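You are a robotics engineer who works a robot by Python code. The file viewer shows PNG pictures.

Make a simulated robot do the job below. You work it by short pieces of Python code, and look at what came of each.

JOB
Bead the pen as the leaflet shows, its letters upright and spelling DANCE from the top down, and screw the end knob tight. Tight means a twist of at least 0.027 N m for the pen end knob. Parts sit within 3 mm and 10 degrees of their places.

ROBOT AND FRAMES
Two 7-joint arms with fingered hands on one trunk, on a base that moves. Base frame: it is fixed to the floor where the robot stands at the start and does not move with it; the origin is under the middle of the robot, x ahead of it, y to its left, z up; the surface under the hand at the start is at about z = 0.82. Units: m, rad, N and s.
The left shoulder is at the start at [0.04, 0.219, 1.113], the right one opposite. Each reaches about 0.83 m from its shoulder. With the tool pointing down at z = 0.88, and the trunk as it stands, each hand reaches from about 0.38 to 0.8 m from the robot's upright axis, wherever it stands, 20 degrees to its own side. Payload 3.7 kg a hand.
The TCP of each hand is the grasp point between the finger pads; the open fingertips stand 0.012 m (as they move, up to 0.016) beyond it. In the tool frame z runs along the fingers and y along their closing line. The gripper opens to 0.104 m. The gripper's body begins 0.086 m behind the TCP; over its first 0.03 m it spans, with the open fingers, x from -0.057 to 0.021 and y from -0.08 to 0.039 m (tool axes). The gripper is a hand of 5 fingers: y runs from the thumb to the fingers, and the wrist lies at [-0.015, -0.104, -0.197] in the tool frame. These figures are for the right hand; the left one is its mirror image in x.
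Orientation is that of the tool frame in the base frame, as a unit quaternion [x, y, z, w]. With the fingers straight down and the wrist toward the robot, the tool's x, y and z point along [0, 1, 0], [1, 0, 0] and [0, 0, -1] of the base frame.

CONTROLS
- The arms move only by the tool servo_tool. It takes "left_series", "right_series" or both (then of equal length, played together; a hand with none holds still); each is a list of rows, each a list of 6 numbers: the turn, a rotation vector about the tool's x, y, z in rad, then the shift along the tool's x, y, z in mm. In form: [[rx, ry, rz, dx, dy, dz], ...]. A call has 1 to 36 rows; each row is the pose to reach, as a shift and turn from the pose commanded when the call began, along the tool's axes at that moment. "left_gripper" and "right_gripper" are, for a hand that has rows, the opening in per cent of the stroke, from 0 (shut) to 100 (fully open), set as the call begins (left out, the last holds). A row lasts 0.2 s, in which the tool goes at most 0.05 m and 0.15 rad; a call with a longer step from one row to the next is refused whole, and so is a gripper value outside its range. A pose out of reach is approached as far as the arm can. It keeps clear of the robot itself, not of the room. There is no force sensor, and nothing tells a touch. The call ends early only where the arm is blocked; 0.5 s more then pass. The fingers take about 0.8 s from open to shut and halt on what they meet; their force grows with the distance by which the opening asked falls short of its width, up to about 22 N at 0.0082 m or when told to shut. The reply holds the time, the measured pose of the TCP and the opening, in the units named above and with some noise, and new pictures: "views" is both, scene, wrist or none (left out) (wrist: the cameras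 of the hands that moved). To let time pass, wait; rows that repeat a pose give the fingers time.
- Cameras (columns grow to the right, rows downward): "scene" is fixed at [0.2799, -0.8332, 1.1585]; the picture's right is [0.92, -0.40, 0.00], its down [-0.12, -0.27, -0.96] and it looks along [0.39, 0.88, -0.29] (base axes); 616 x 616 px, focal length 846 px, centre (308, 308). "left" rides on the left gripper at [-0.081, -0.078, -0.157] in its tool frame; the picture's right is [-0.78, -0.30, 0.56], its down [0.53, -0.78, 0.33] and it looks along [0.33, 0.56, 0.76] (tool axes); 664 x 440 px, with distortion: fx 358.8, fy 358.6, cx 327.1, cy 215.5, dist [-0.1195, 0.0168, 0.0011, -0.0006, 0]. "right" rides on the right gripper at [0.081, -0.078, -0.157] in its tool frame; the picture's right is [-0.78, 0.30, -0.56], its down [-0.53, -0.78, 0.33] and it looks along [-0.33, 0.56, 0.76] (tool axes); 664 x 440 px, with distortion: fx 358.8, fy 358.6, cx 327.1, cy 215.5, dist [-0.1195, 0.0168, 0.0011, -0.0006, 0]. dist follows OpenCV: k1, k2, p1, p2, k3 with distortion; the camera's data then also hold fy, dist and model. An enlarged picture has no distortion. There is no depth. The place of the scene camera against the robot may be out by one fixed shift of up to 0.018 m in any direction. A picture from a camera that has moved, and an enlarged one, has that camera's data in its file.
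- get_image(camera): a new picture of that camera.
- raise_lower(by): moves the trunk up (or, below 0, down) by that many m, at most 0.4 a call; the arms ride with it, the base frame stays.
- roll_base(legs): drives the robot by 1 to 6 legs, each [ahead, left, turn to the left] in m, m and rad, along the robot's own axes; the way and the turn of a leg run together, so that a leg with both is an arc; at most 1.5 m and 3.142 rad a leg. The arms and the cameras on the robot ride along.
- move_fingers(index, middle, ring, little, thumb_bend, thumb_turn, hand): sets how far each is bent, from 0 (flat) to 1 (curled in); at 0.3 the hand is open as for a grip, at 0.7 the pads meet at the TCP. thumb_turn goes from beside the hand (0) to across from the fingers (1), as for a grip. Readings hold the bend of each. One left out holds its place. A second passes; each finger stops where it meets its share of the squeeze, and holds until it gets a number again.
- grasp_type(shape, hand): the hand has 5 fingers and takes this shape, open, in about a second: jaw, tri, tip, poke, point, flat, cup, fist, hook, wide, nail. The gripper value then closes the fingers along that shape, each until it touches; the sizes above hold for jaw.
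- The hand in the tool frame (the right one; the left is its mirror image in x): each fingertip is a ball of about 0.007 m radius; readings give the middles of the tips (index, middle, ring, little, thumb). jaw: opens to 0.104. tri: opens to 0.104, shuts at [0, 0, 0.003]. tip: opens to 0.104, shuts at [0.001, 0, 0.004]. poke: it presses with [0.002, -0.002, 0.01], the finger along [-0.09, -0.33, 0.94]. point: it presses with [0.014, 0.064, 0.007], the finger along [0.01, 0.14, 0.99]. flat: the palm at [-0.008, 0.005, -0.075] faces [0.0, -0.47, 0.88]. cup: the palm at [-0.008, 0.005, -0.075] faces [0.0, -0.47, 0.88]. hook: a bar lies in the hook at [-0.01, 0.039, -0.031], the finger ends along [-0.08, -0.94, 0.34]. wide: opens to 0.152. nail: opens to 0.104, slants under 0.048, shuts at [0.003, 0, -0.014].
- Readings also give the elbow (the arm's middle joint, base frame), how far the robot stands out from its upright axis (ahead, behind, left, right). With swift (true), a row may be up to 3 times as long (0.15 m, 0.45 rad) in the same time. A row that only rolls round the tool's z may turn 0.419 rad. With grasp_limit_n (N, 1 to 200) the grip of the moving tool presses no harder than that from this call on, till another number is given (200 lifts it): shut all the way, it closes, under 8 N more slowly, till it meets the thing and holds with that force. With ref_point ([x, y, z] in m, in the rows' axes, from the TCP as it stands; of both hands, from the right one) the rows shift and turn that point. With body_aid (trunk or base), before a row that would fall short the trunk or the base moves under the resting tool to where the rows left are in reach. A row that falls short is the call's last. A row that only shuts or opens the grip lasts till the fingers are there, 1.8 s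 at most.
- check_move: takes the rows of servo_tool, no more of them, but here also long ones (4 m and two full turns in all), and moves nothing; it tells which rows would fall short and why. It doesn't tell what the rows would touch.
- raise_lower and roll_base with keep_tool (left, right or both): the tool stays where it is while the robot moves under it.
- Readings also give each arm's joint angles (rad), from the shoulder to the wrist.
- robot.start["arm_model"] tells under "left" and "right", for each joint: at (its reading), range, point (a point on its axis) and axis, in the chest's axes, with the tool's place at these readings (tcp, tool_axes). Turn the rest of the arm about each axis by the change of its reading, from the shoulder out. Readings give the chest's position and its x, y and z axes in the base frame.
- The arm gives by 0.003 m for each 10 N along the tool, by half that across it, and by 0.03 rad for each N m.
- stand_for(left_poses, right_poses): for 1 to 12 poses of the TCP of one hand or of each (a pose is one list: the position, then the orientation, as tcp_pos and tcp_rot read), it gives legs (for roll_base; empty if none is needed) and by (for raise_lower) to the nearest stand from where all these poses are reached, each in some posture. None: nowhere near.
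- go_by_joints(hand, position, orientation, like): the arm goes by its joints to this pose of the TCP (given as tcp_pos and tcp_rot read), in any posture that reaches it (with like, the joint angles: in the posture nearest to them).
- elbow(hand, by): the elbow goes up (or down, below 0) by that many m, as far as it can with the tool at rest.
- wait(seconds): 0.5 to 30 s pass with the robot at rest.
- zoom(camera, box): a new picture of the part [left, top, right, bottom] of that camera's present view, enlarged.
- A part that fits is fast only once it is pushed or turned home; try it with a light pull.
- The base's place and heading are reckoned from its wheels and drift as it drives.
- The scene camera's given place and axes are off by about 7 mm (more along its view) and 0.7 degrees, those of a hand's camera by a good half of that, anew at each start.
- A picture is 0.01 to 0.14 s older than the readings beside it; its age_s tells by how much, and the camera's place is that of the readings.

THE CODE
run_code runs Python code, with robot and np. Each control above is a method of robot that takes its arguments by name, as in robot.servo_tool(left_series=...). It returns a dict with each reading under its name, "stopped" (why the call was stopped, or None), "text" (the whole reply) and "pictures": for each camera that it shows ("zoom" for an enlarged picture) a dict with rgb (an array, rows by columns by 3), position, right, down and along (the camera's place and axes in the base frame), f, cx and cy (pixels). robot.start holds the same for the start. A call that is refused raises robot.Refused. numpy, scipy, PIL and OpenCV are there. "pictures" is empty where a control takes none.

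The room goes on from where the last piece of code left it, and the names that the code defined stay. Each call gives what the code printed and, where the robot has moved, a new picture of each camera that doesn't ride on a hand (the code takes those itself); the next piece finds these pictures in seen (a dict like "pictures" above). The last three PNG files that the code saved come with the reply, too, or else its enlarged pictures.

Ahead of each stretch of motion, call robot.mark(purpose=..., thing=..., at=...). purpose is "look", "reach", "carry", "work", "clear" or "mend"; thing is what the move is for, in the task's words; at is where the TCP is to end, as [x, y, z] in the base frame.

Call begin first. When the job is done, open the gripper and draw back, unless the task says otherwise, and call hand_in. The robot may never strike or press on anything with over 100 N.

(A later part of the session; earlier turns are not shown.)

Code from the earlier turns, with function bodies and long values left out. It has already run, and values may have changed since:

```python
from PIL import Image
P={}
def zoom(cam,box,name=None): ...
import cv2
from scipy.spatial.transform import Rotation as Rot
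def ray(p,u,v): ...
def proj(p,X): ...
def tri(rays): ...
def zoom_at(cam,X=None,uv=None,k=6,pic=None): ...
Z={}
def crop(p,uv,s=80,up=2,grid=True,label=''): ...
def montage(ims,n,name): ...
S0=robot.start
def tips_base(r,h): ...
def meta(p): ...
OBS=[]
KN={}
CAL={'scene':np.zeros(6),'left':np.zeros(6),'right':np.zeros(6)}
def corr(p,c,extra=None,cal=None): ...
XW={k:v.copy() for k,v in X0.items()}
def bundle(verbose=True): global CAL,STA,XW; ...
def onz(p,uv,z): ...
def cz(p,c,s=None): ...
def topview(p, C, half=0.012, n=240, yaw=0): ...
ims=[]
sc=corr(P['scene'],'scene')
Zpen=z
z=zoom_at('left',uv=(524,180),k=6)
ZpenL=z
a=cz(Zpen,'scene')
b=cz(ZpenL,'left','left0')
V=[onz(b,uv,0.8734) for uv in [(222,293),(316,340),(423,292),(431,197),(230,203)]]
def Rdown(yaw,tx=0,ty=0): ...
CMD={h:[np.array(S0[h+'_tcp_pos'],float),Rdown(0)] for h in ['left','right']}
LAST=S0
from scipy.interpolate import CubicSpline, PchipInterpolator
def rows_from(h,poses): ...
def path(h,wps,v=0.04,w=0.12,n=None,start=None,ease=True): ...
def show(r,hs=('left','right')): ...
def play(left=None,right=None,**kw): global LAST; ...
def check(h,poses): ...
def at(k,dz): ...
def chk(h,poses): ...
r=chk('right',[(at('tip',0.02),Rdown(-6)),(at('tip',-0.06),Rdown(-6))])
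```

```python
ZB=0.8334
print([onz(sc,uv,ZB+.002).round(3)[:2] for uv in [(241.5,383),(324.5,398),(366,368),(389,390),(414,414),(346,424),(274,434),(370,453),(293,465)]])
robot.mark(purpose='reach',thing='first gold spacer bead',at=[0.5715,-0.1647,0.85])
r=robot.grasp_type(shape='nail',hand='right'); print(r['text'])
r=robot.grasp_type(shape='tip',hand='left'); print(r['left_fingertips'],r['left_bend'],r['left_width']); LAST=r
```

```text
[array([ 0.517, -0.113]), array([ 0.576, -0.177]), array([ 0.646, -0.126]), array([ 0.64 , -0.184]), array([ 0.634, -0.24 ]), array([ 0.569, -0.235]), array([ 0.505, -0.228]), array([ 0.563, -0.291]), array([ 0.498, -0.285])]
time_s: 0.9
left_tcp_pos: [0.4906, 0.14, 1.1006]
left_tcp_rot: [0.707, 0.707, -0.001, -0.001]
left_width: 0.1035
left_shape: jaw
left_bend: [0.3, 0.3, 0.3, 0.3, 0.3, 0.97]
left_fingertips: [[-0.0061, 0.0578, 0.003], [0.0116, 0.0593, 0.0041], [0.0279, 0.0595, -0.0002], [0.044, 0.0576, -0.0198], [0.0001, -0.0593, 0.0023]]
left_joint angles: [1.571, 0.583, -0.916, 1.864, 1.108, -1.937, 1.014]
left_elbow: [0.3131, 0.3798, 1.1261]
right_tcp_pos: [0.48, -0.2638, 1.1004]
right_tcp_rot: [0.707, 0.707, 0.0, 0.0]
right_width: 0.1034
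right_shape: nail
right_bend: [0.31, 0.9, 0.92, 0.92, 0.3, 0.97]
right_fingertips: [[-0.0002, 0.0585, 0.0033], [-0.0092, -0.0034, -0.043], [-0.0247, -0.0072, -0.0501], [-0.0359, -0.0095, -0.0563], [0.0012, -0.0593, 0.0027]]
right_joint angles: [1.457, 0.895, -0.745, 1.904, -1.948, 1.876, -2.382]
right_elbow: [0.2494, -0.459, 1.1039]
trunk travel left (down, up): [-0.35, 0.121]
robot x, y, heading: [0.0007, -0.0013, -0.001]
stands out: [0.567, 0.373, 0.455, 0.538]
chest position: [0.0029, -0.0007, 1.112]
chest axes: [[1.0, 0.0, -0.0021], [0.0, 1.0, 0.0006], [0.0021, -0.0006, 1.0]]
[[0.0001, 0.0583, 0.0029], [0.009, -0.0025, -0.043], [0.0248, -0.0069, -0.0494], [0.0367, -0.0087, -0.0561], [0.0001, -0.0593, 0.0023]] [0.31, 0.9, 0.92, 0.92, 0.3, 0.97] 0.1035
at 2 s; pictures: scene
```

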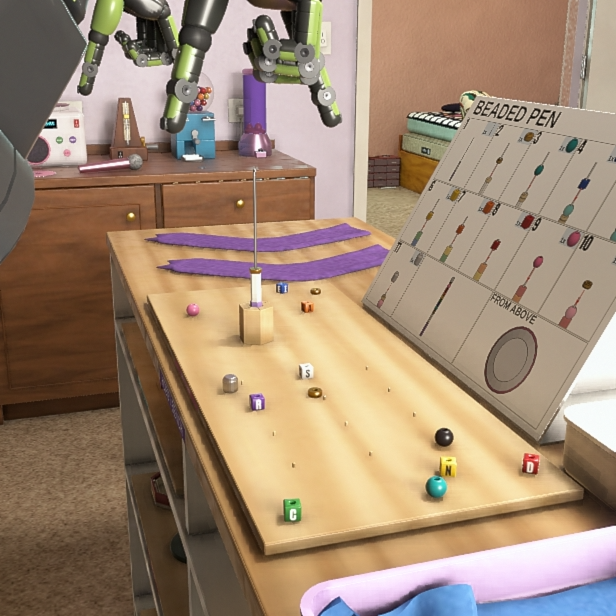

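```python
robot.mark(purpose='reach',thing='first gold spacer bead',at=[0.5715,-0.1647,0.86])
pr=path('right',[(np.array([0.5715,-0.1647,0.858]),Rdown(-6))])
pl=path('left',[(np.array([0.65,0.26,0.975]),Rdown(28))],n=len(pr))
print(len(pr),len(pl))
r=play(left=pl,right=pr,right_gripper=24,left_gripper=26)
print(r['right_fingertips'],r['left_fingertips'],r['chest position'])
def snap(c):
    return robot.get_image(camera=c)['pictures'][c]
pr1=snap('right'); pl1=snap('left')
Image.fromarray(pr1['rgb']).save('r.png'); Image.fromarray(pl1['rgb']).save('l.png')
z=zoom_at('scene',X=XW['sp1']+[0,0,0.025],pic=sc,k=5); Image.fromarray(z['rgb']).save('z1.png'); zs=z
```

```text
8 8
left pos [0.6498, 0.2605, 0.9754] err mm [-0.2  0.5  0.4] rot err deg [0.06 0.1  0.15] w 0.0294 q [1.485, 0.593, -1.203, 1.288, 0.826, -1.559, 1.066]
right pos [0.5693, -0.1632, 0.8586] err mm [-2.2  1.5  0.6] rot err deg [-0.24  0.09  0.25] w 0.0252 q [1.133, 0.641, -1.138, 1.723, -2.463, 1.45, -2.094]
t 4.7 stopped None
[[0.0026, 0.0202, -0.0136], [-0.0092, -0.0043, -0.0484], [-0.0249, -0.0073, -0.0545], [-0.0357, -0.0077, -0.0615], [0.0014, -0.0198, -0.0148]] [[0.0006, 0.0203, 0.0039], [0.0093, -0.0034, -0.047], [0.0253, -0.0076, -0.0544], [0.0371, -0.0074, -0.0611], [0.0001, -0.0226, 0.0026]] [0.0026, 0.0003, 1.1096]
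at 5 s; pictures: scene, r.png, l.png, z1.png
```

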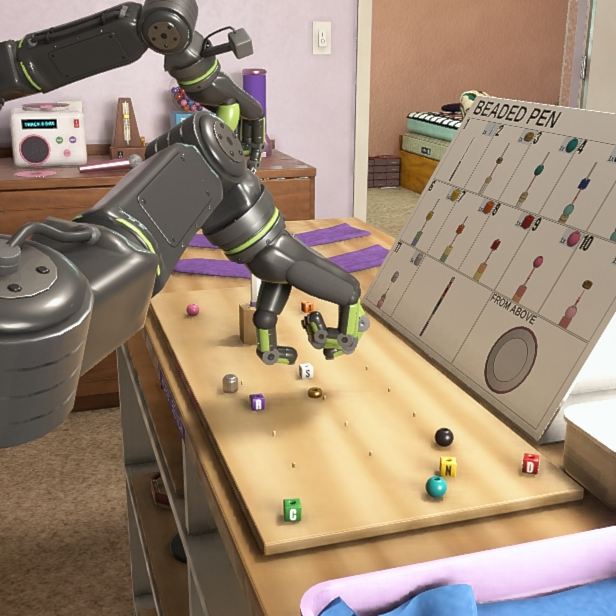

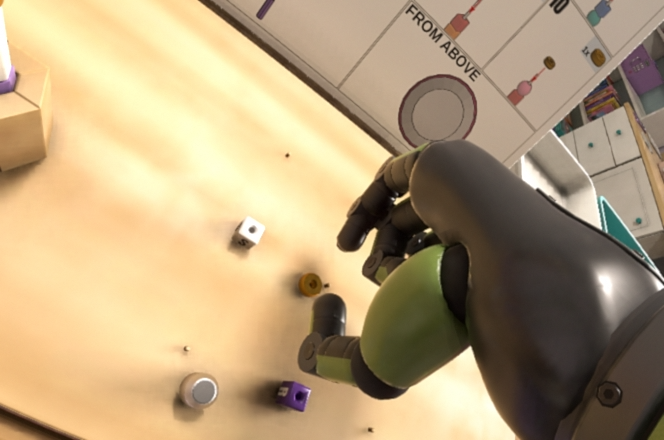

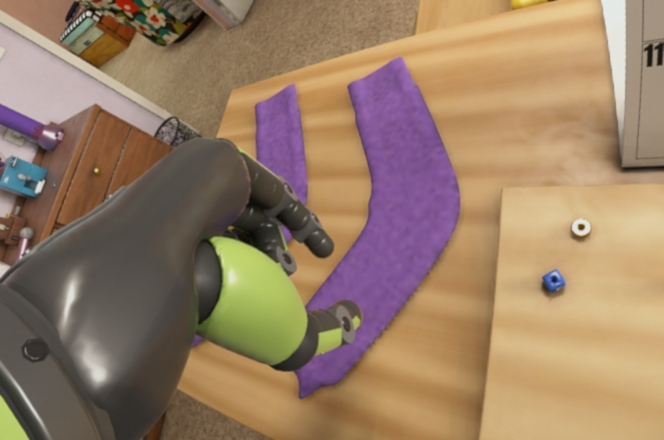

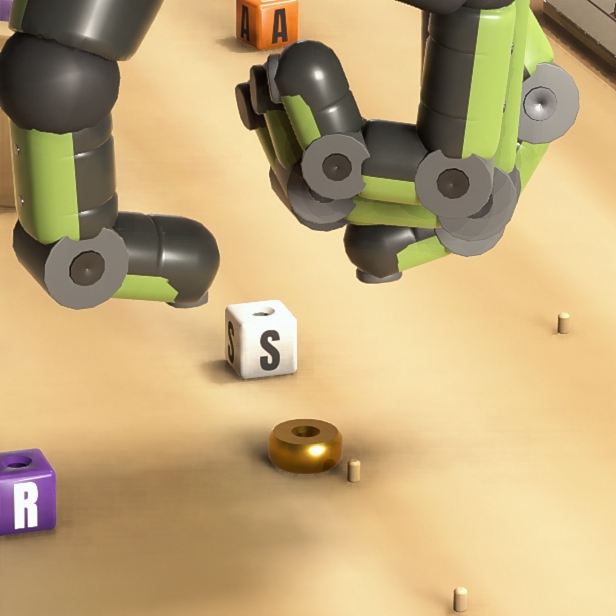

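```python
def rect(p,C,half=0.01,n=300,label='',circ=(0.0025,)):
    im=topview(p,C,half,n).copy()
    c=(n-1)/2
    for rr in circ:
        cv2.circle(im,(int(c*16),int(c*16)),int(rr/half*n/2*16),(0,255,255),1,cv2.LINE_AA,4)
    cv2.drawMarker(im,(int(c),int(c)),(255,0,0),cv2.MARKER_CROSS,10,1)
    cv2.putText(im,label,(2,12),0,0.5,(0,0,255),1); return im
def unrect(C,uv,half=0.01,n=300):
    c=(n-1)/2; s=2*half/n
    return np.array([C[0]-(uv[1]-c)*s,C[1]-(uv[0]-c)*s,C[2]])
ims=[];Z1={}
for k,c,p in [('sp1','right',pr1),('S','right',pr1),('R','right',pr1),('knob','right',pr1),('E','left',pl1),('sp2','left',pl1)]:
    z=zoom_at(c,X=XW[k],pic=corr(p,c)); Z1[k]=z
    ims.append(rect(corr(z,c),XW[k],label=k,circ=(0.0025,0.005)))
montage(ims,3,'m.png')
print(pr1['position'],np.array(r['right_tcp_pos'])+Rot.from_quat(r['right_tcp_rot']).apply([0.081,-0.078,-0.157]))
print(pl1['position'],np.array(r['left_tcp_pos'])+Rot.from_quat(r['left_tcp_rot']).apply([-0.081,-0.078,-0.157]))
def draw_tips(z,c,r,h,st=None):
    q=cz(z,c,st); im=z['rgb'].copy(); T=tips_base(r,h)
    for i in [0,4]:
        uv=proj(q,T[i]); rad=q['f']*0.007/((T[i]-q['position'])@q['along'])
        cv2.circle(im,tuple(int(round(a*16)) for a in uv),int(rad*16),(255,0,0),1,cv2.LINE_AA,4); print(h,i,uv.round(1),round(rad,1))
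    return im
Image.fromarray(draw_tips(zs,'scene',r,'right')).save('z1.png')
zr=zoom('right',[260,205,410,345]); Image.fromarray(draw_tips(zr,'right',r,'right')).save('z2.png'); r1=r
```

```text
[ 0.4994 -0.0738  1.0166] [ 0.50006738 -0.07413578  1.01534313]
[0.6206 0.152  1.1324] [0.6195118 0.1521202 1.1323409]
right 0 [390.5 251.9] 37.1
right 4 [189.7 270.4] 37.7
right 0 [387.  106.3] 41.0
right 4 [329.6 325.4] 46.6
at 5 s; pictures: m.png, z1.png, z2.png
```

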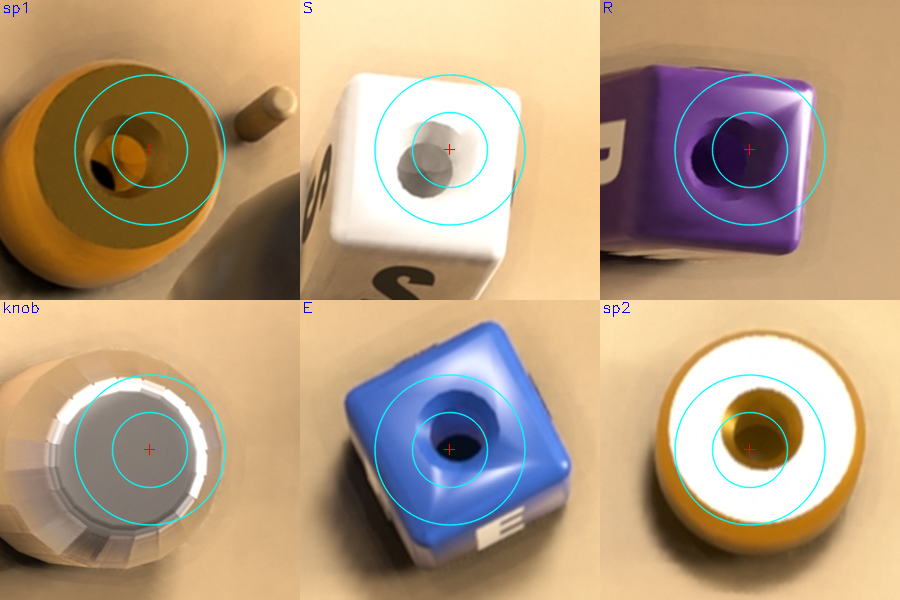

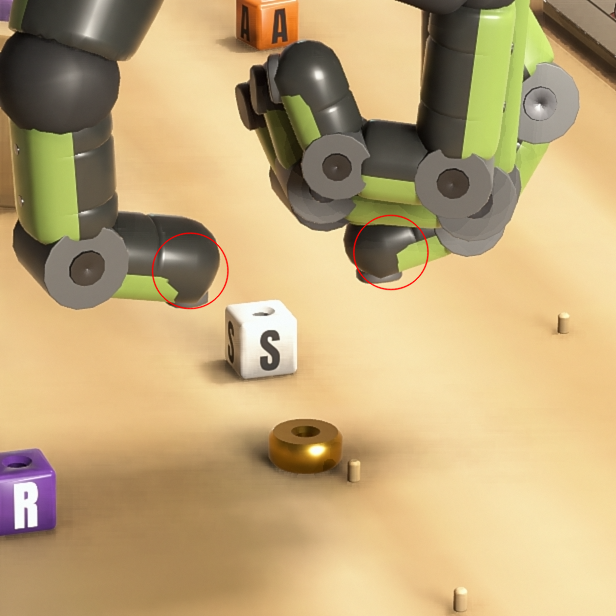

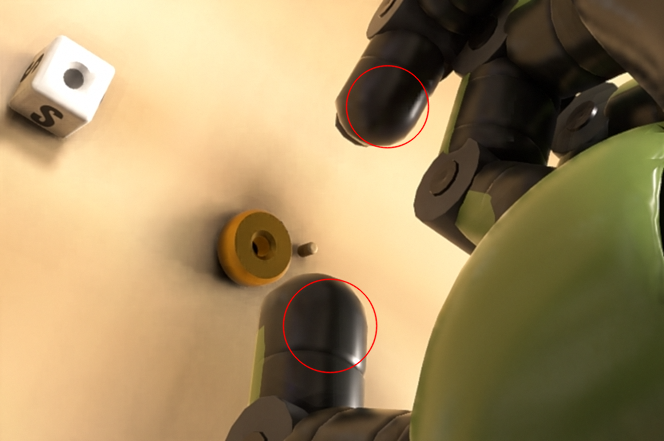

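```python
def cam_in_tool(p,r,h):
    R=Rot.from_quat(r[h+'_tcp_rot'])
    Rc=Rot.from_matrix(np.array([p['right'],p['down'],p['along']]).T)
    return R.inv().apply(p['position']-np.array(r[h+'_tcp_pos'])),(R.inv()*Rc)
for p,rr,h in [(P['right'],S0,'right'),(pr1,r1,'right'),(P['left'],S0,'left'),(pl1,r1,'left')]:
    t,Rr=cam_in_tool(p,rr,h); print(h,(t*1000).round(1),(Rr.as_rotvec()*1000).round(1))
print(r1['pictures'].keys(), {k:meta(v) for k,v in seen.items()})
def addrect(name,c,z,C,uv,st,sg=1.5,half=0.01,n=300,pc=None):
    X=unrect(C,uv,half,n); OBS.append((name,c,meta(z),proj(pc or corr(z,c),X),sg,st))
for k,c,uv in [('sp1','right',(126,156)),('S','right',(130,157)),('R','right',(132,159)),('knob','right',(125,160)),('E','left',(157,131)),('sp2','left',(162,128))]:
    addrect(k,c,Z1[k],XW[k],uv,c+'1')
T=tips_base(r1,'right')
KN['rix1']=(T[0],0.0007); KN['rth1']=(T[4],0.0007)
OBS+= [('rix1','scene',meta(zs),np.array([379.,243]),2,'scene0'),('rth1','scene',meta(zs),np.array([179.,259]),2,'scene0'),
       ('rix1','right',meta(zr),np.array([381.,106]),2,'right1'),('rth1','right',meta(zr),np.array([315.,325]),2,'right1')]
bundle()
```

```text
right [  80.6  -77.  -158.3] [-674.2  671.4 2506.5]
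right [  81.3  -78.7 -158.3] [-670.4  673.7 2507. ]
left [ -82.1  -78.2 -155.2] [ -675.2  -674.1 -2504.8]
left [ -81.6  -77.1 -157.1] [ -672.5  -674.3 -2505.3]
dict_keys([]) {'scene': {'position': array([ 0.2799, -0.8332,  1.1585]), 'right': array([ 0.9154, -0.4025,  0.    ]), 'down': array([-0.1171, -0.2663, -0.9568]), 'along': array([ 0.3851,  0.8758, -0.2909]), 'f': 846.2, 'cx': 308.0, 'cy': 308.0, 'age_s': 0.033}}
cost 52.27615778878851 n 63
scene [-11.4   6.4  -5.7 -14.3   4.5  -5.8]
left [ -2.    0.6   1.7 -10.4   4.6  -1.6]
right [-0.8  1.2  4.5 -1.  -6.7  4.5]
A [0.67   0.0727 0.8439] [0.7 0.7 0.5]
C [ 0.4704 -0.3539  0.8439] [0.7 0.7 0.5]
D [ 0.6681 -0.3646  0.8439] [0.8 0.7 0.5]
E [0.6721 0.16   0.844 ] [0.8 0.7 0.5]
N [ 0.6057 -0.3434  0.844 ] [0.7 0.7 0.5]
R [ 0.5127 -0.1709  0.8439] [0.5 0.5 0.5]
S [ 0.584  -0.1199  0.8438] [0.5 0.5 0.5]
black [ 0.6294 -0.3004  0.8461] [0.7 0.6 0.5]
collar [0.5766 0.0016 0.914 ] [0.5 0.6 0.5]
knob [ 0.5033 -0.1236  0.8469] [0.5 0.5 0.5]
lth0 [0.4316 0.1401 1.0976] [0.7 0.9 0.6]
pink [0.5362 0.1112 0.846 ] [0.6 0.7 0.5]
rix1 [ 0.5893 -0.1627  0.8725] [0.5 0.5 0.5]
rth0 [ 0.4213 -0.2634  1.0977] [0.6 0.8 0.6]
rth1 [ 0.5497 -0.1589  0.8737] [0.5 0.5 0.5]
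sp1 [ 0.5726 -0.1658  0.8378] [0.5 0.5 0.5]
sp2 [0.7112 0.1384 0.838 ] [0.8 0.7 0.6]
teal [ 0.5794 -0.3677  0.846 ] [0.7 0.7 0.5]
tip [0.5764 0.0014 1.0224] [0.5 0.7 0.5]
big lth0 left0 [-0.6 -2.2]
at 5 s; pictures: none, as the robot has not moved
```

```python
MOUNT={'right':(np.array([0.081,-0.078,-0.157]),Rot.from_rotvec([-0.673,0.673,2.506])),'left':(np.array([-0.081,-0.078,-0.157]),Rot.from_rotvec([-0.673,-0.673,-2.506]))}
def repose(p,h,r):
    R=Rot.from_quat(r[h+'_tcp_rot']); q=dict(p)
    q['position']=np.array(r[h+'_tcp_pos'])+R.apply(MOUNT[h][0])
    q['right'],q['down'],q['along']=(R*MOUNT[h][1]).as_matrix().T
    return q
OBS=[(n,c,(repose(p,c,S0 if s.endswith('0') else r1) if c!='scene' else p),uv,sg,s) for n,c,p,uv,sg,s in OBS]
_zoom0=zoom
def zoom(cam,box,name=None):
    p=_zoom0(cam,box,name)
    return p if cam=='scene' else repose(p,cam,LAST)
def snap(c):
    p=robot.get_image(camera=c)['pictures'][c]
    return p if c=='scene' else repose(p,c,LAST)
bundle()
ZB=np.mean([XW[k][2] for k in 'EACND'])-0.012; print(ZB)
def off(h):
    return np.array(LAST[h+'_tcp_pos'])-CMD[h][0]
def mid(h,r=None):
    f=np.array((r or LAST)[h+'_fingertips']); return (f[0]+f[4])/2
R=Rdown(-20)
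tgt=np.r_[XW['sp1'][:2],ZB+0.007]-R.apply(mid('right'))
print(tgt,off('right'))
robot.mark(purpose='reach',thing='first gold spacer bead',at=list(tgt))
c=tgt-off('right')
r=play(right=path('right',[(c+[0,0,0.012],R),(c,R)],v=0.009))
print(r['right_fingertips'],tips_base(r,'right')[[0,4]].round(4))
zs=zoom_at('scene',X=XW['sp1']+[0,0,0.005],pic=corr(P['scene'],'scene'),k=6); Image.fromarray(zs['rgb']).save('z1.png')
zr=zoom('right',[270,215,400,325]); Image.fromarray(zr['rgb']).save('z2.png')
```

```text
cost 44.496465002246374 n 63
scene [-11.5   6.2  -5.7 -14.6   4.6  -5.8]
left [-0.1  0.3  2.9 -9.2  3.9 -1.3]
right [-0.6  0.8  3.8 -2.  -5.   4.8]
A [0.6699 0.0722 0.844 ] [0.7 0.7 0.5]
C [ 0.4704 -0.3539  0.844 ] [0.7 0.7 0.5]
D [ 0.668  -0.3648  0.844 ] [0.8 0.7 0.5]
E [0.6719 0.1593 0.8441] [0.8 0.7 0.5]
N [ 0.6056 -0.3436  0.8441] [0.7 0.7 0.5]
R [ 0.5126 -0.171   0.844 ] [0.5 0.5 0.5]
S [ 0.5838 -0.1202  0.8439] [0.5 0.5 0.5]
black [ 0.6293 -0.3006  0.8462] [0.7 0.6 0.5]
collar [0.5765 0.0013 0.9141] [0.5 0.6 0.5]
knob [ 0.5033 -0.1237  0.8469] [0.5 0.5 0.5]
lth0 [0.4317 0.14   1.0975] [0.7 0.9 0.6]
pink [0.5362 0.1108 0.8461] [0.6 0.7 0.5]
rix1 [ 0.5893 -0.1628  0.8726] [0.5 0.5 0.5]
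rth0 [ 0.4213 -0.2633  1.0978] [0.6 0.8 0.6]
rth1 [ 0.5497 -0.159   0.8737] [0.5 0.5 0.5]
sp1 [ 0.5725 -0.166   0.8379] [0.5 0.5 0.5]
sp2 [0.7109 0.1379 0.838 ] [0.8 0.7 0.6]
teal [ 0.5793 -0.3678  0.8461] [0.7 0.7 0.5]
tip [0.5764 0.0011 1.0224] [0.5 0.7 0.5]
big rth0 right0 [ 0.8 -2.1]
0.832013580068063
[ 0.57165116 -0.16785283  0.82481358] [-0.0022  0.0015  0.0006]
right pos [0.573, -0.1682, 0.8249] err mm [-0.9  1.2  0.7] rot err deg [ 0.25  0.04 -0.04] w 0.0252 q [1.086, 0.579, -1.171, 1.663, -2.585, 1.536, -1.854]
t 5.9 stopped None
[[0.0026, 0.0202, -0.0136], [-0.0092, -0.0043, -0.0484], [-0.0249, -0.0073, -0.0545], [-0.0357, -0.0077, -0.0615], [0.0014, -0.0198, -0.0148]] [[ 0.5929 -0.1727  0.8385]
 [ 0.5549 -0.1602  0.8397]]
at 6 s; pictures: scene, z1.png, z2.png
```

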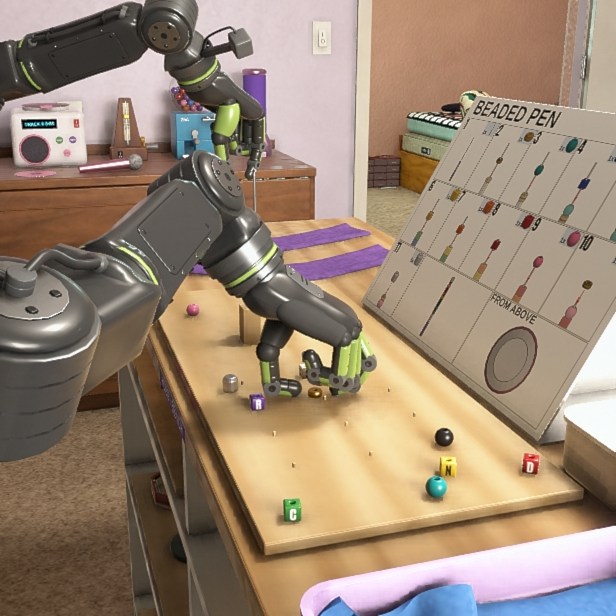

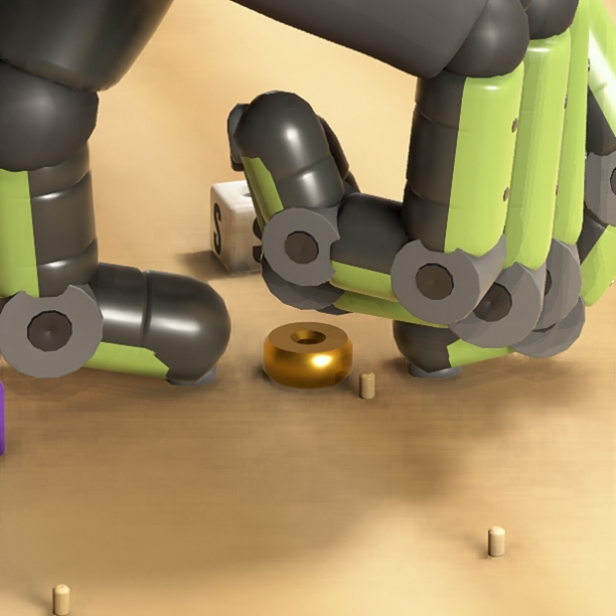

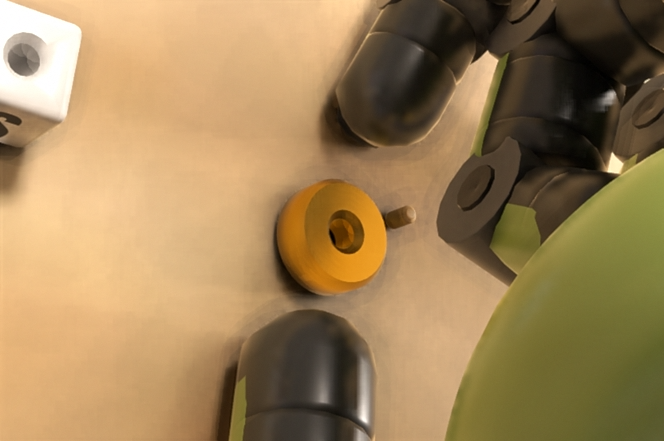

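```python
r=play(right=[tuple(CMD['right'])],right_gripper=0,grasp_limit_n=5)
print(r['right_fingertips'],r['right_bend'])
zs=zoom_at('scene',X=XW['sp1']+[0,0,0.005],pic=corr(P['scene'],'scene'),k=6); Image.fromarray(zs['rgb']).save('z1.png')
zr=zoom('right',[270,215,400,325]); Image.fromarray(zr['rgb']).save('z2.png')
```

```text
right pos [0.5725, -0.1691, 0.8251] err mm [-1.4  0.3  0.9] rot err deg [ 0.23 -0.12 -0.04] w 0.008 q [1.089, 0.578, -1.169, 1.66, -2.583, 1.536, -1.855]
t 7.4 stopped None
[[0.0039, 0.0104, -0.0127], [-0.0093, -0.004, -0.0519], [-0.0247, -0.0065, -0.0605], [-0.036, -0.0079, -0.0647], [0.0025, -0.0145, -0.0153]] [0.74, 0.96, 0.98, 0.99, 0.5, 1.0]
at 7 s; pictures: scene, z1.png, z2.png
```

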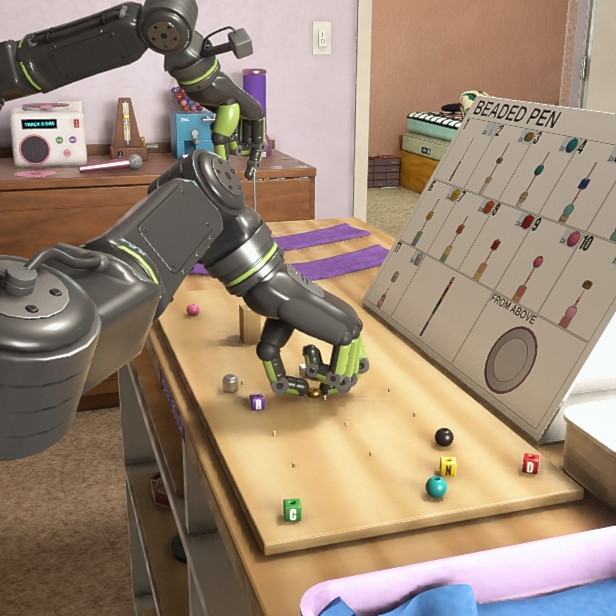

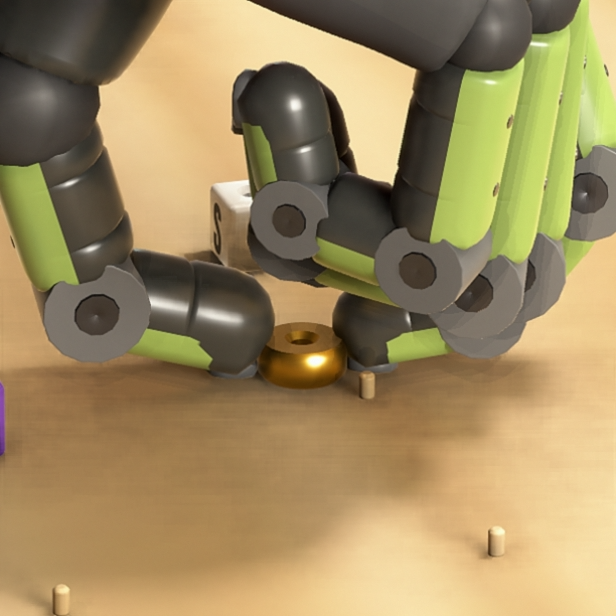

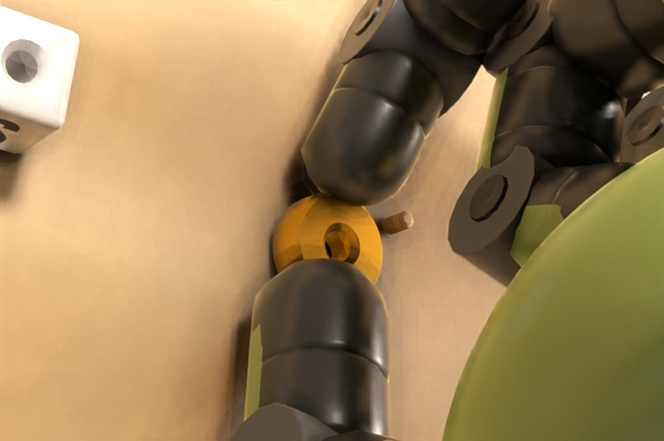

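```python
robot.mark(purpose='carry',thing='first gold spacer bead',at=[0.5764,0.0011,1.02])
p,R=CMD['right']
r=play(right=[(p+[0,0,d],R) for d in (0.006,0.014,0.022)])
print(r['right_fingertips'],r['right_bend'])
M=tips_base(r,'right')[[0,4]].mean(0)
zs=zoom_at('scene',X=M,pic=corr(P['scene'],'scene'),k=6); Image.fromarray(zs['rgb']).save('z1.png')
zr=zoom('right',[270,215,400,325]); Image.fromarray(zr['rgb']).save('z2.png')
```

```text
right pos [0.5728, -0.1683, 0.8481] err mm [-1.1  1.1  1.9] rot err deg [ 0.23 -0.12 -0.04] w 0.0079 q [1.126, 0.583, -1.155, 1.679, -2.55, 1.576, -1.868]
t 8.4 stopped None
[[0.0031, 0.0111, -0.0134], [-0.0089, -0.0043, -0.0539], [-0.0255, -0.0061, -0.0624], [-0.037, -0.0066, -0.0668], [0.0025, -0.0145, -0.0153]] [0.74, 0.98, 0.99, 1.0, 0.5, 1.0]
at 8 s; pictures: scene, z1.png, z2.png
```

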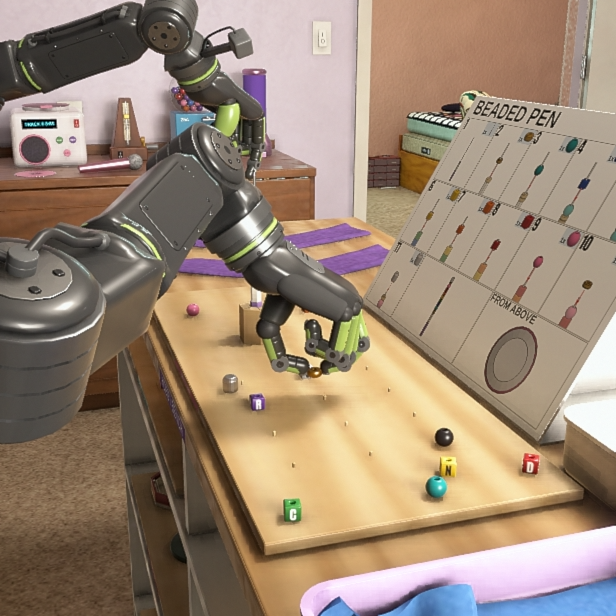

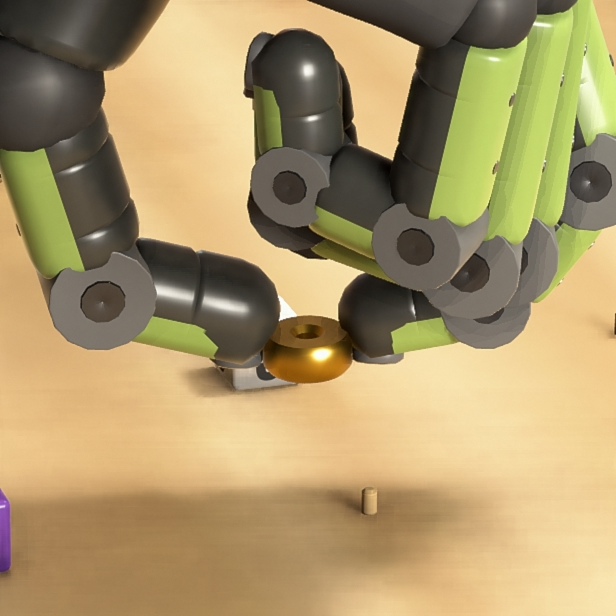

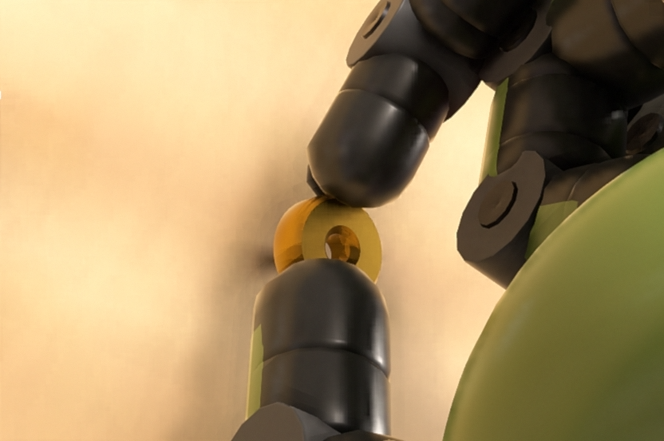

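```python
def tool(h,X,r=None):
    r=r or LAST; return Rot.from_quat(r[h+'_tcp_rot']).inv().apply(np.array(X)-r[h+'_tcp_pos'])
Xh,e=tri([ray(corr(zs,'scene'),307,331),ray(corr(zr,'right'),343,244)])
bt=tool('right',Xh); print(Xh,e,bt)
R=Rdown(-20)
tgt=XW['tip']+[0,0,0.006+0.006]-R.apply(bt)
c=tgt-off('right')*[1,1,0.5]
ps=path('right',[(np.array([0.574,-0.13,0.96]),R),(c+[0,-0.04,0.012],R),(c,R)],v=0.04)
print(np.array([p for p,_ in ps]).round(3))
r=play(right=ps)
print(r['right_fingertips'])
SC=corr(P['scene'],'scene')
def look(h,X=None):
    global zs,zr
    X=XW['tip']+[0,0,0.003] if X is None else X
    zs=zoom_at('scene',X=X,pic=SC,k=6)
    zr=zoom_at(h,X=X,pic=corr(repose(P[h],h,LAST),h),k=5)
    Image.fromarray(zs['rgb']).save('z1.png'); Image.fromarray(zr['rgb']).save('z2.png')
look('right')
print('tip pred',proj(corr(zs,'scene'),XW['tip']),proj(corr(zr,'right'),XW['tip']))
```

```text
[ 0.57180688 -0.16677787  0.85929762] [np.float64(0.0005462347567852067), np.float64(0.0005462347567853924)] [ 0.0011391  -0.00144734 -0.01119364]
[[ 5.740e-01 -1.660e-01  8.690e-01]
 [ 5.740e-01 -1.580e-01  8.990e-01]
 [ 5.740e-01 -1.450e-01  9.320e-01]
 [ 5.740e-01 -1.270e-01  9.650e-01]
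 [ 5.760e-01 -9.700e-02  1.001e+00]
 [ 5.780e-01 -6.200e-02  1.028e+00]
 [ 5.780e-01 -3.500e-02  1.034e+00]
 [ 5.780e-01 -1.500e-02  1.030e+00]
 [ 5.780e-01 -1.000e-03  1.022e+00]]
right pos [0.5782, -0.0008, 1.0212] err mm [-0.2  0.7 -1.1] rot err deg [ 0.16 -0.03 -0.04] w 0.0002 q [1.717, 0.14, -1.419, 1.332, -2.124, 1.723, -1.695]
t 10.7 stopped None
[[0.0039, 0.0048, -0.0138], [-0.0091, -0.0044, -0.047], [-0.0245, -0.0073, -0.0557], [-0.037, -0.008, -0.0621], [0.0023, -0.0082, -0.0148]]
tip pred [307.20113322 324.24869486] [315.99612935 222.69649128]
at 11 s; pictures: scene, z1.png, z2.png
```

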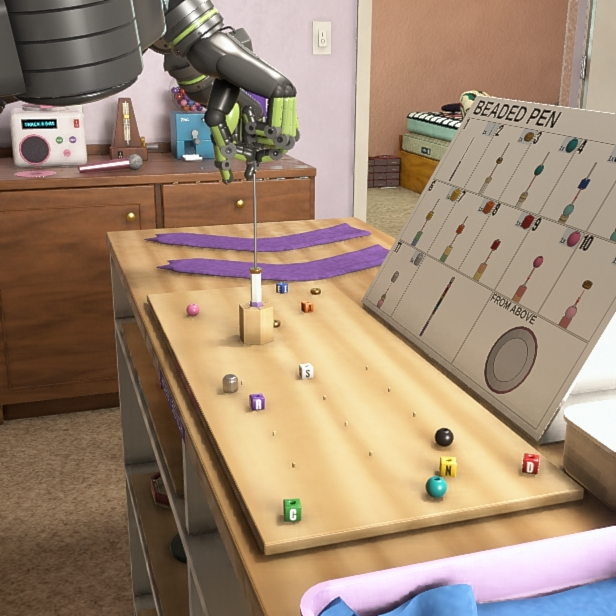

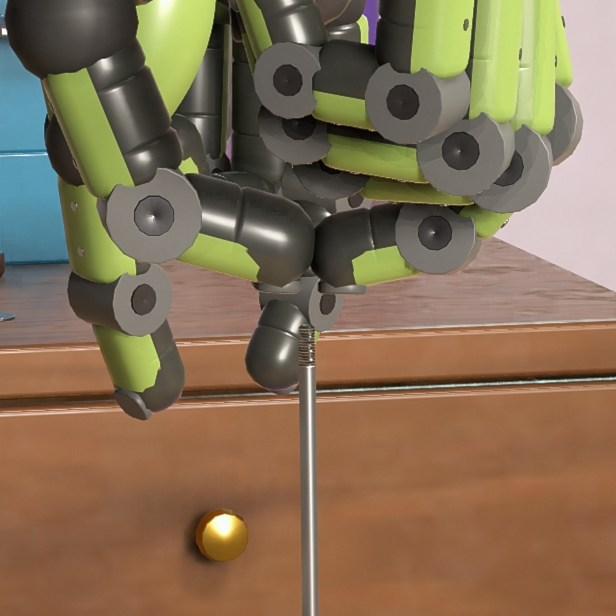

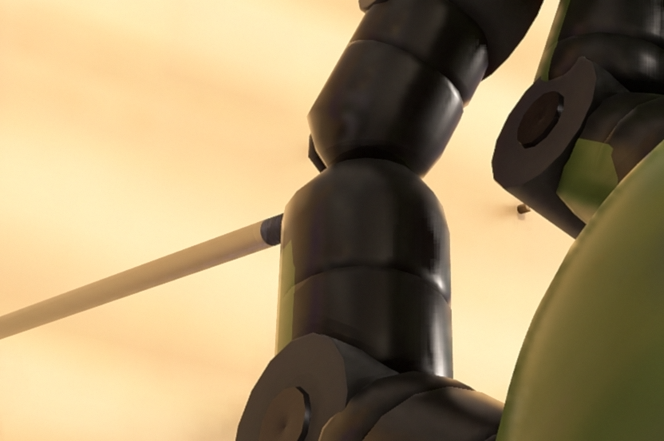

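```python
r2=LAST
print(onz(SC,(275,324),ZB+0.003))
zs=zoom_at('scene',uv=(275,324),k=6); Image.fromarray(zs['rgb']).save('z1.png')
pr2=snap('right'); Image.fromarray(pr2['rgb']).save('r.png')
pl2=snap('left'); Image.fromarray(pl2['rgb']).save('l.png')
```

```text
[0.61213266 0.03482398 0.83501358]
at 11 s; pictures: z1.png, r.png, l.png
```

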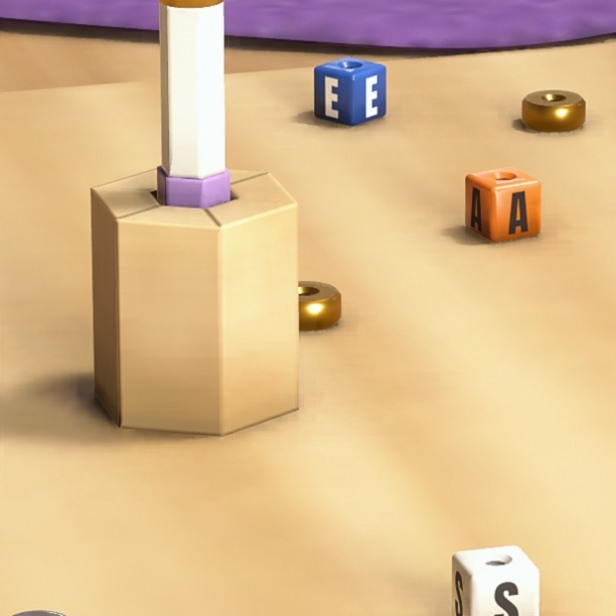

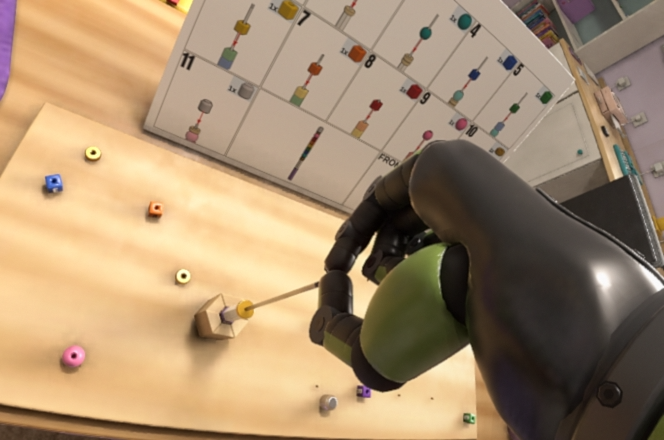

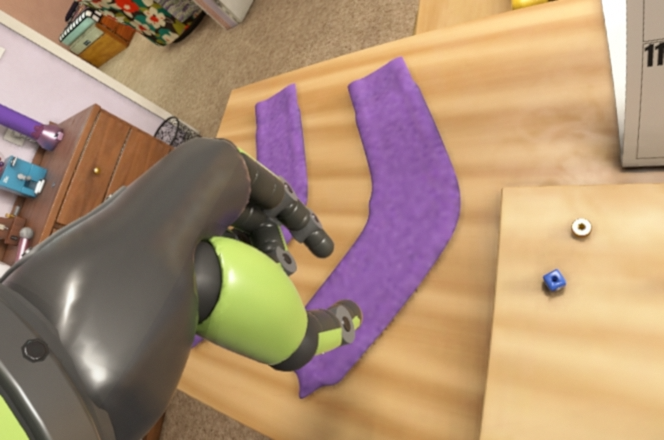

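```python
print(r2['chest position'],r2['trunk travel left (down, up)'],r2['right_bend'])
XW['sp1b']=onz(corr(pr2,'right'),(183,275),ZB+0.006); print(XW['sp1b'])
ims=[];Z2={}
for k in ['sp1b','E','A','sp2','pink','collar']:
    z=zoom_at('right',X=XW[k],pic=corr(pr2,'right')); Z2[k]=z
    ims.append(rect(corr(z,'right'),XW[k],label=k,circ=(0.0025,0.007)))
montage(ims,3,'m.png')
```

```text
[0.0036, 0.0017, 1.112] [-0.35, 0.121] [0.76, 0.93, 0.95, 0.96, 0.5, 1.0]
[0.6132587  0.03765334 0.83801358]
at 11 s; pictures: m.png
```

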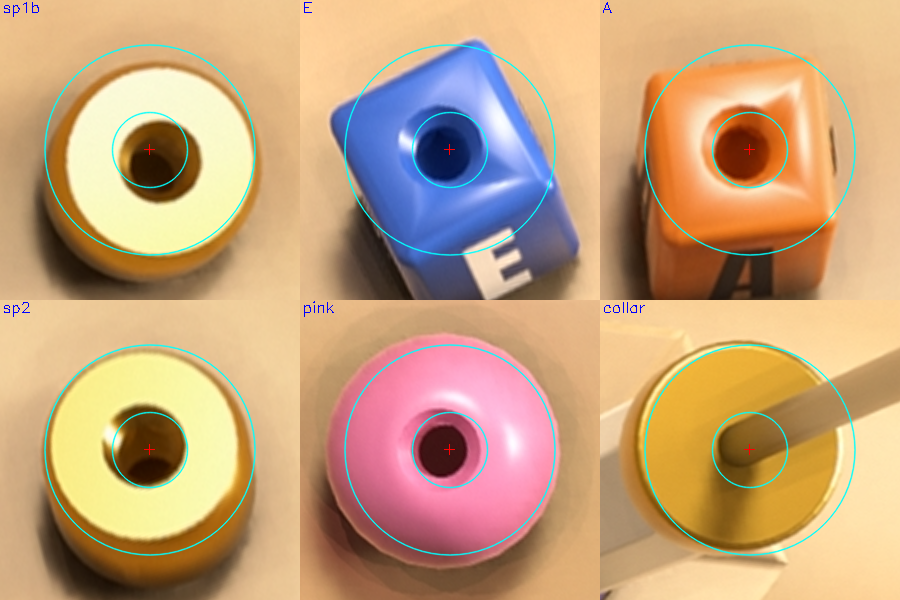

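```python
for k,uv in [('sp1b',(161,161)),('E',(141,145)),('A',(143,145)),('sp2',(143,145)),('pink',(143,148)),('collar',(140,146))]:
    addrect(k,'right',Z2[k],XW[k],uv,'right2')
OBS.append(('sp1b','scene',meta(zs),np.array([304.,290.5]),2,'scene0'))
bundle(False); SC=corr(P['scene'],'scene'); ZB=np.mean([XW[k][2] for k in 'EACND'])-0.012
print(ZB,{k:XW[k].round(4) for k in ['sp1b','tip','collar','E','A','sp2','pink']},CAL)
robot.mark(purpose='mend',thing='first gold spacer bead',at=[0.613,0.037,0.85])
LAST=robot.grasp_type(shape='nail',hand='left')
RL=Rdown(-45)
tl=np.r_[XW['sp1b'][:2],ZB+0.03]-RL.apply([-0.002,0,-0.014])
pl=path('left',[(np.array([0.635,0.12,0.92]),Rdown(-15)),(tl,RL)],v=0.035)
WAIT_R=(np.array([0.53,-0.25,1.11]),Rdown(-10))
pr=path('right',[(np.array([0.57,-0.05,1.055]),Rdown(-18)),WAIT_R],v=0.04)
print(len(pl),len(pr))
chk('left',pl)
r=play(left=pl,right=pr,left_gripper=24,right_gripper=28)
print(r['left_fingertips'])
zs=zoom_at('scene',X=XW['sp1b']+[0,0,0.015],pic=SC,k=6); Image.fromarray(draw_tips(zs,'scene',r,'left')).save('z1.png')
zr=zoom('left',[260,205,410,345]); Image.fromarray(draw_tips(zr,'left',r,'left')).save('z2.png'); r3=r
z=zoom_at('left',X=XW['sp1b'],pic=corr(repose(P['left'],'left',LAST),'left')); Z3=z
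Image.fromarray(rect(corr(z,'left'),XW['sp1b'],circ=(0.0027,0.00625))).save('m.png')
```

```text
0.8319829972989765 {'sp1b': array([0.6122, 0.0365, 0.8381]), 'tip': array([0.5764, 0.0013, 1.0224]), 'collar': array([0.5765, 0.0014, 0.914 ]), 'E': array([0.6719, 0.1594, 0.844 ]), 'A': array([0.6699, 0.0723, 0.8439]), 'sp2': array([0.7109, 0.1379, 0.838 ]), 'pink': array([0.5361, 0.1109, 0.8461])} {'scene': array([-0.01126532,  0.00618349, -0.0059786 , -0.01454824,  0.00446333,
       -0.00591301]), 'left': array([-0.0003023 ,  0.00045105,  0.00288101, -0.00904116,  0.00423909,
       -0.00153736]), 'right': array([-0.0004494 ,  0.00081232,  0.00376912, -0.00221764, -0.00508993,
        0.00447245])}
12 8
left every row is in reach
left pos [0.6133, 0.0378, 0.849] err mm [-0.3 -0.1  1. ] rot err deg [ 0.26 -0.02  0.28] w 0.026 q [1.227, 0.365, -1.189, 1.236, 1.178, -1.047, 0.002]
right pos [0.5308, -0.249, 1.1116] err mm [0.8 1.  1.6] rot err deg [0.   0.   0.02] w 0.0285 q [1.812, 0.85, -1.253, 1.714, -1.897, 1.695, -2.19]
t 15.2 stopped None
[[-0.0034, 0.0197, -0.0143], [0.0093, -0.0034, -0.047], [0.025, -0.007, -0.0552], [0.0371, -0.0074, -0.0611], [-0.003, -0.0204, -0.0161]]
left 0 [397.7 271.1] 36.4
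left 4 [207.7 238. ] 35.9
left 0 [245.7  98.7] 41.6
left 4 [309.1 318.4] 47.5
at 15 s; pictures: scene, z1.png, z2.png, m.png
```

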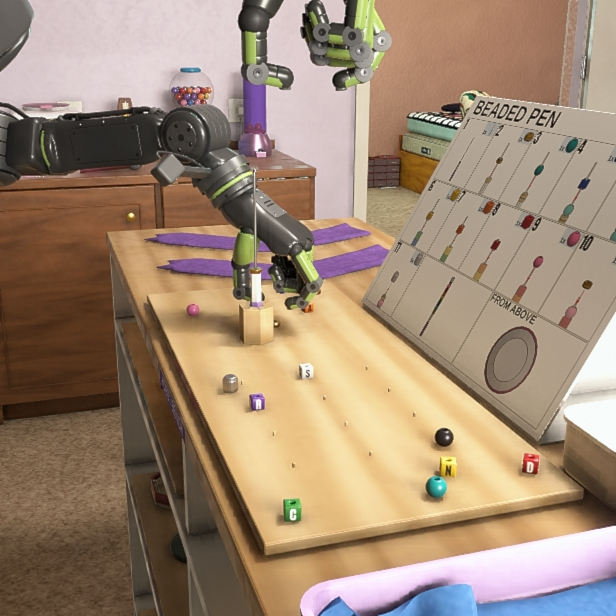

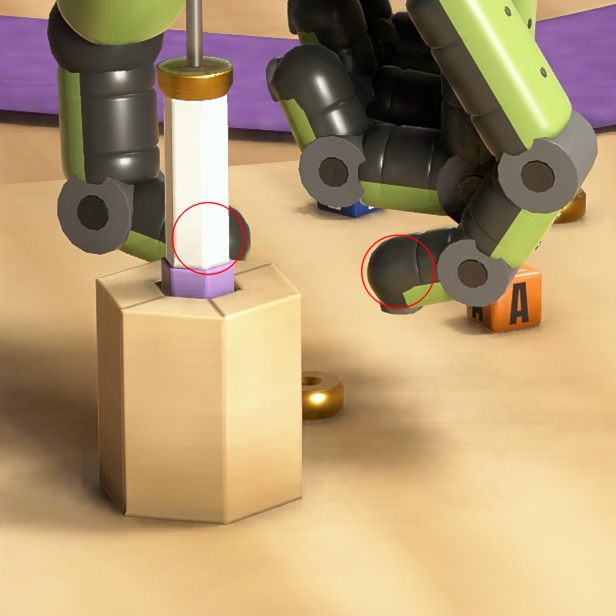

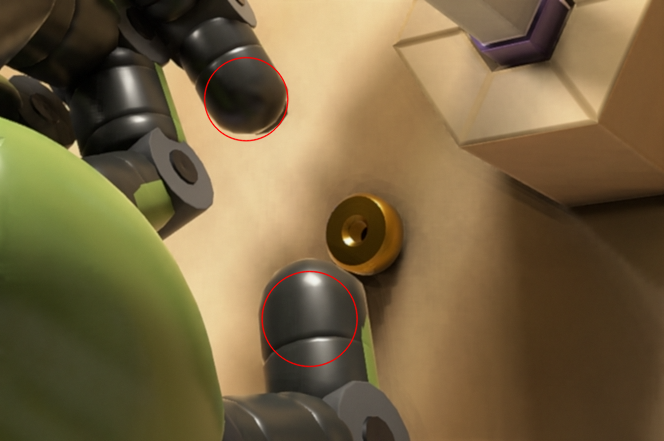

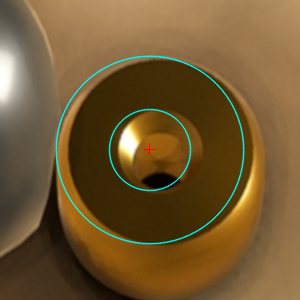

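```python
addrect('sp1b','left',Z3,XW['sp1b'],(161,150),'left3')
T=tips_base(r3,'left'); KN['lix3']=(T[0],0.0007); KN['lth3']=(T[4],0.0007)
OBS+=[('lix3','scene',meta(zs),np.array([403.,269]),2,'scene0'),('lix3','left',meta(zr),np.array([246.,93]),2,'left3'),('lth3','left',meta(zr),np.array([313.,312]),2,'left3')]
bundle(False); SC=corr(P['scene'],'scene'); print(XW['sp1b'],XW['lix3']-T[0],XW['lth3']-T[4])
m=np.array([tool('left',XW['lix3']),tool('left',XW['lth3'])]); print(m)
ml=np.array([-0.003,0.0003,-0.0148])
tgt=np.r_[XW['sp1b'][:2],ZB+0.0055]-RL.apply(ml)
c=tgt-off('left')
r=play(left=path('left',[(c,RL)],v=0.008))
print(r['left_fingertips'],tips_base(r,'left')[[0,4]].round(4))
def look2(h,X,k=6):
    global zs,zr
    zs=zoom_at('scene',X=X,pic=SC,k=k); Image.fromarray(zs['rgb']).save('z1.png')
    zr=zoom(h,[270,215,400,325] if h=='right' else [254,215,384,325]); Image.fromarray(zr['rgb']).save('z2.png')
look2('left',XW['sp1b']+[0,0,0.005])
```

```text
[0.61195937 0.03655998 0.8382006 ] [ 0.00043429 -0.00011872  0.00016821] [-0.00018711 -0.00019426 -0.00014663]
[[-0.00317823  0.02009165 -0.01446861]
 [-0.00327019 -0.02039585 -0.01595429]]
left pos [0.6141, 0.0389, 0.8242] err mm [-0.1 -0.1  2.5] rot err deg [ 0.09 -0.21  0.18] w 0.0267 q [1.185, 0.358, -1.192, 1.204, 1.164, -1.0, -0.026]
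t 16.5 stopped None
[[-0.0025, 0.0203, -0.0156], [0.0093, -0.0034, -0.047], [0.025, -0.007, -0.0552], [0.0371, -0.0074, -0.0611], [-0.003, -0.0204, -0.0161]] [[0.6267 0.0228 0.8398]
 [0.5975 0.0511 0.8403]]
at 16 s; pictures: scene, z1.png, z2.png
```

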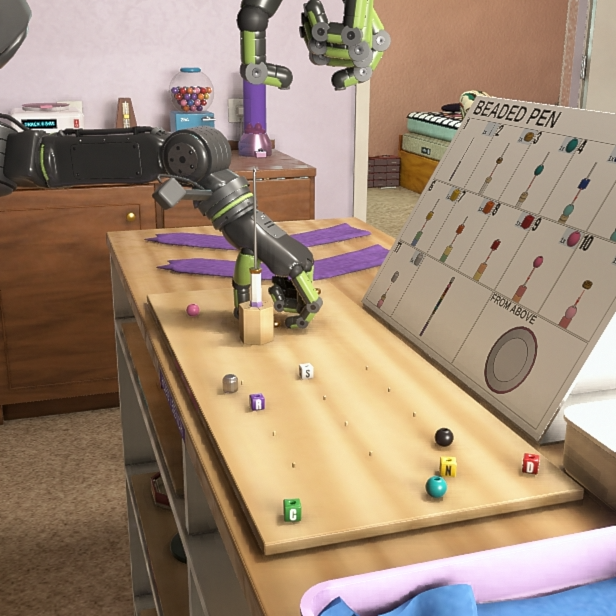

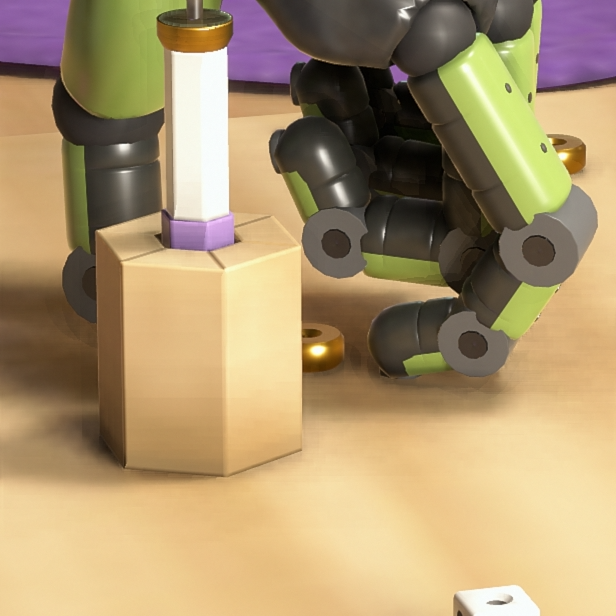

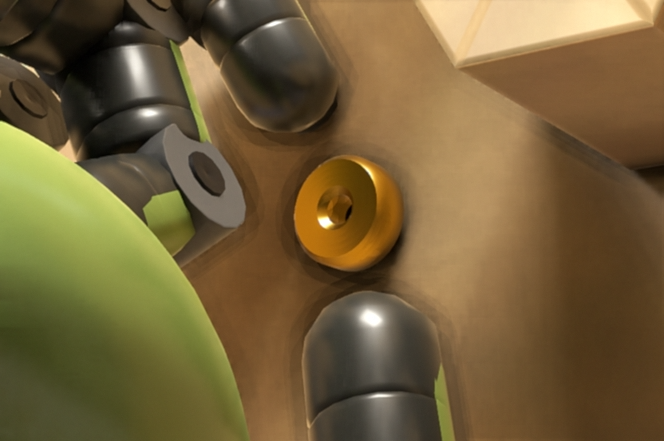

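```python
X,e=tri([ray(corr(zs,'scene'),405,337),ray(corr(zr,'left'),277,75)]); print('index',X,e)
def rep(h): print(LAST['time_s'],LAST[h+'_width'],LAST[h+'_bend'],np.array(LAST[h+'_fingertips'])[[0,4]].tolist())
def hz(h): return zoom(h,[290,230,400,303] if h=='right' else [254,230,364,303])
r=play(left=[tuple(CMD['left'])],left_gripper=0,grasp_limit_n=5); rep('left')
ims=[hz('left')['rgb']]
p,R=CMD['left']
r=play(left=[(p+[0,0,d],R) for d in (0.004,0.008)]); rep('left')
ims.append(hz('left')['rgb'])
LAST=robot.wait(seconds=1.0); rep('left'); ims.append(hz('left')['rgb'])
LAST=robot.wait(seconds=1.5); rep('left'); ims.append(hz('left')['rgb'])
montage([cv2.resize(i,(664,440)) for i in ims],2,'m.png')
zs=zoom_at('scene',X=XW['sp1b']+[0,0,0.005],pic=SC,k=6); Image.fromarray(zs['rgb']).save('z1.png')
```

```text
index [0.62655114 0.02221247 0.83977263] [np.float64(0.00011831657142403172), np.float64(0.00011831657142397945)]
left pos [0.6142, 0.0393, 0.8244] err mm [0.  0.3 2.7] rot err deg [-0.06 -0.15  0.18] w 0.0153 q [1.185, 0.358, -1.192, 1.206, 1.164, -1.0, -0.024]
t 17.2 stopped None
17.2 0.0153 [0.74, 0.93, 0.95, 0.96, 0.5, 1.0] [[-0.0039, 0.011, -0.0136], [-0.0026, -0.0151, -0.0146]]
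left pos [0.6152, 0.0389, 0.8304] err mm [ 1.  -0.1  0.7] rot err deg [ 0.26 -0.02  0.28] w 0.0079 q [1.196, 0.36, -1.19, 1.215, 1.164, -1.016, -0.017]
t 18.1 stopped None
18.1 0.0079 [0.75, 0.96, 0.98, 0.99, 0.5, 1.0] [[-0.0026, 0.0098, -0.0133], [-0.0019, -0.0133, -0.0149]]
19.1 0.0076 [0.75, 0.97, 0.99, 1.0, 0.5, 1.0] [[-0.0026, 0.0098, -0.0133], [-0.0019, -0.0133, -0.0149]]
20.6 0.0076 [0.75, 0.97, 0.99, 1.0, 0.5, 1.0] [[-0.0026, 0.0098, -0.0133], [-0.0019, -0.0133, -0.0149]]
at 21 s; pictures: scene, m.png, z1.png
```

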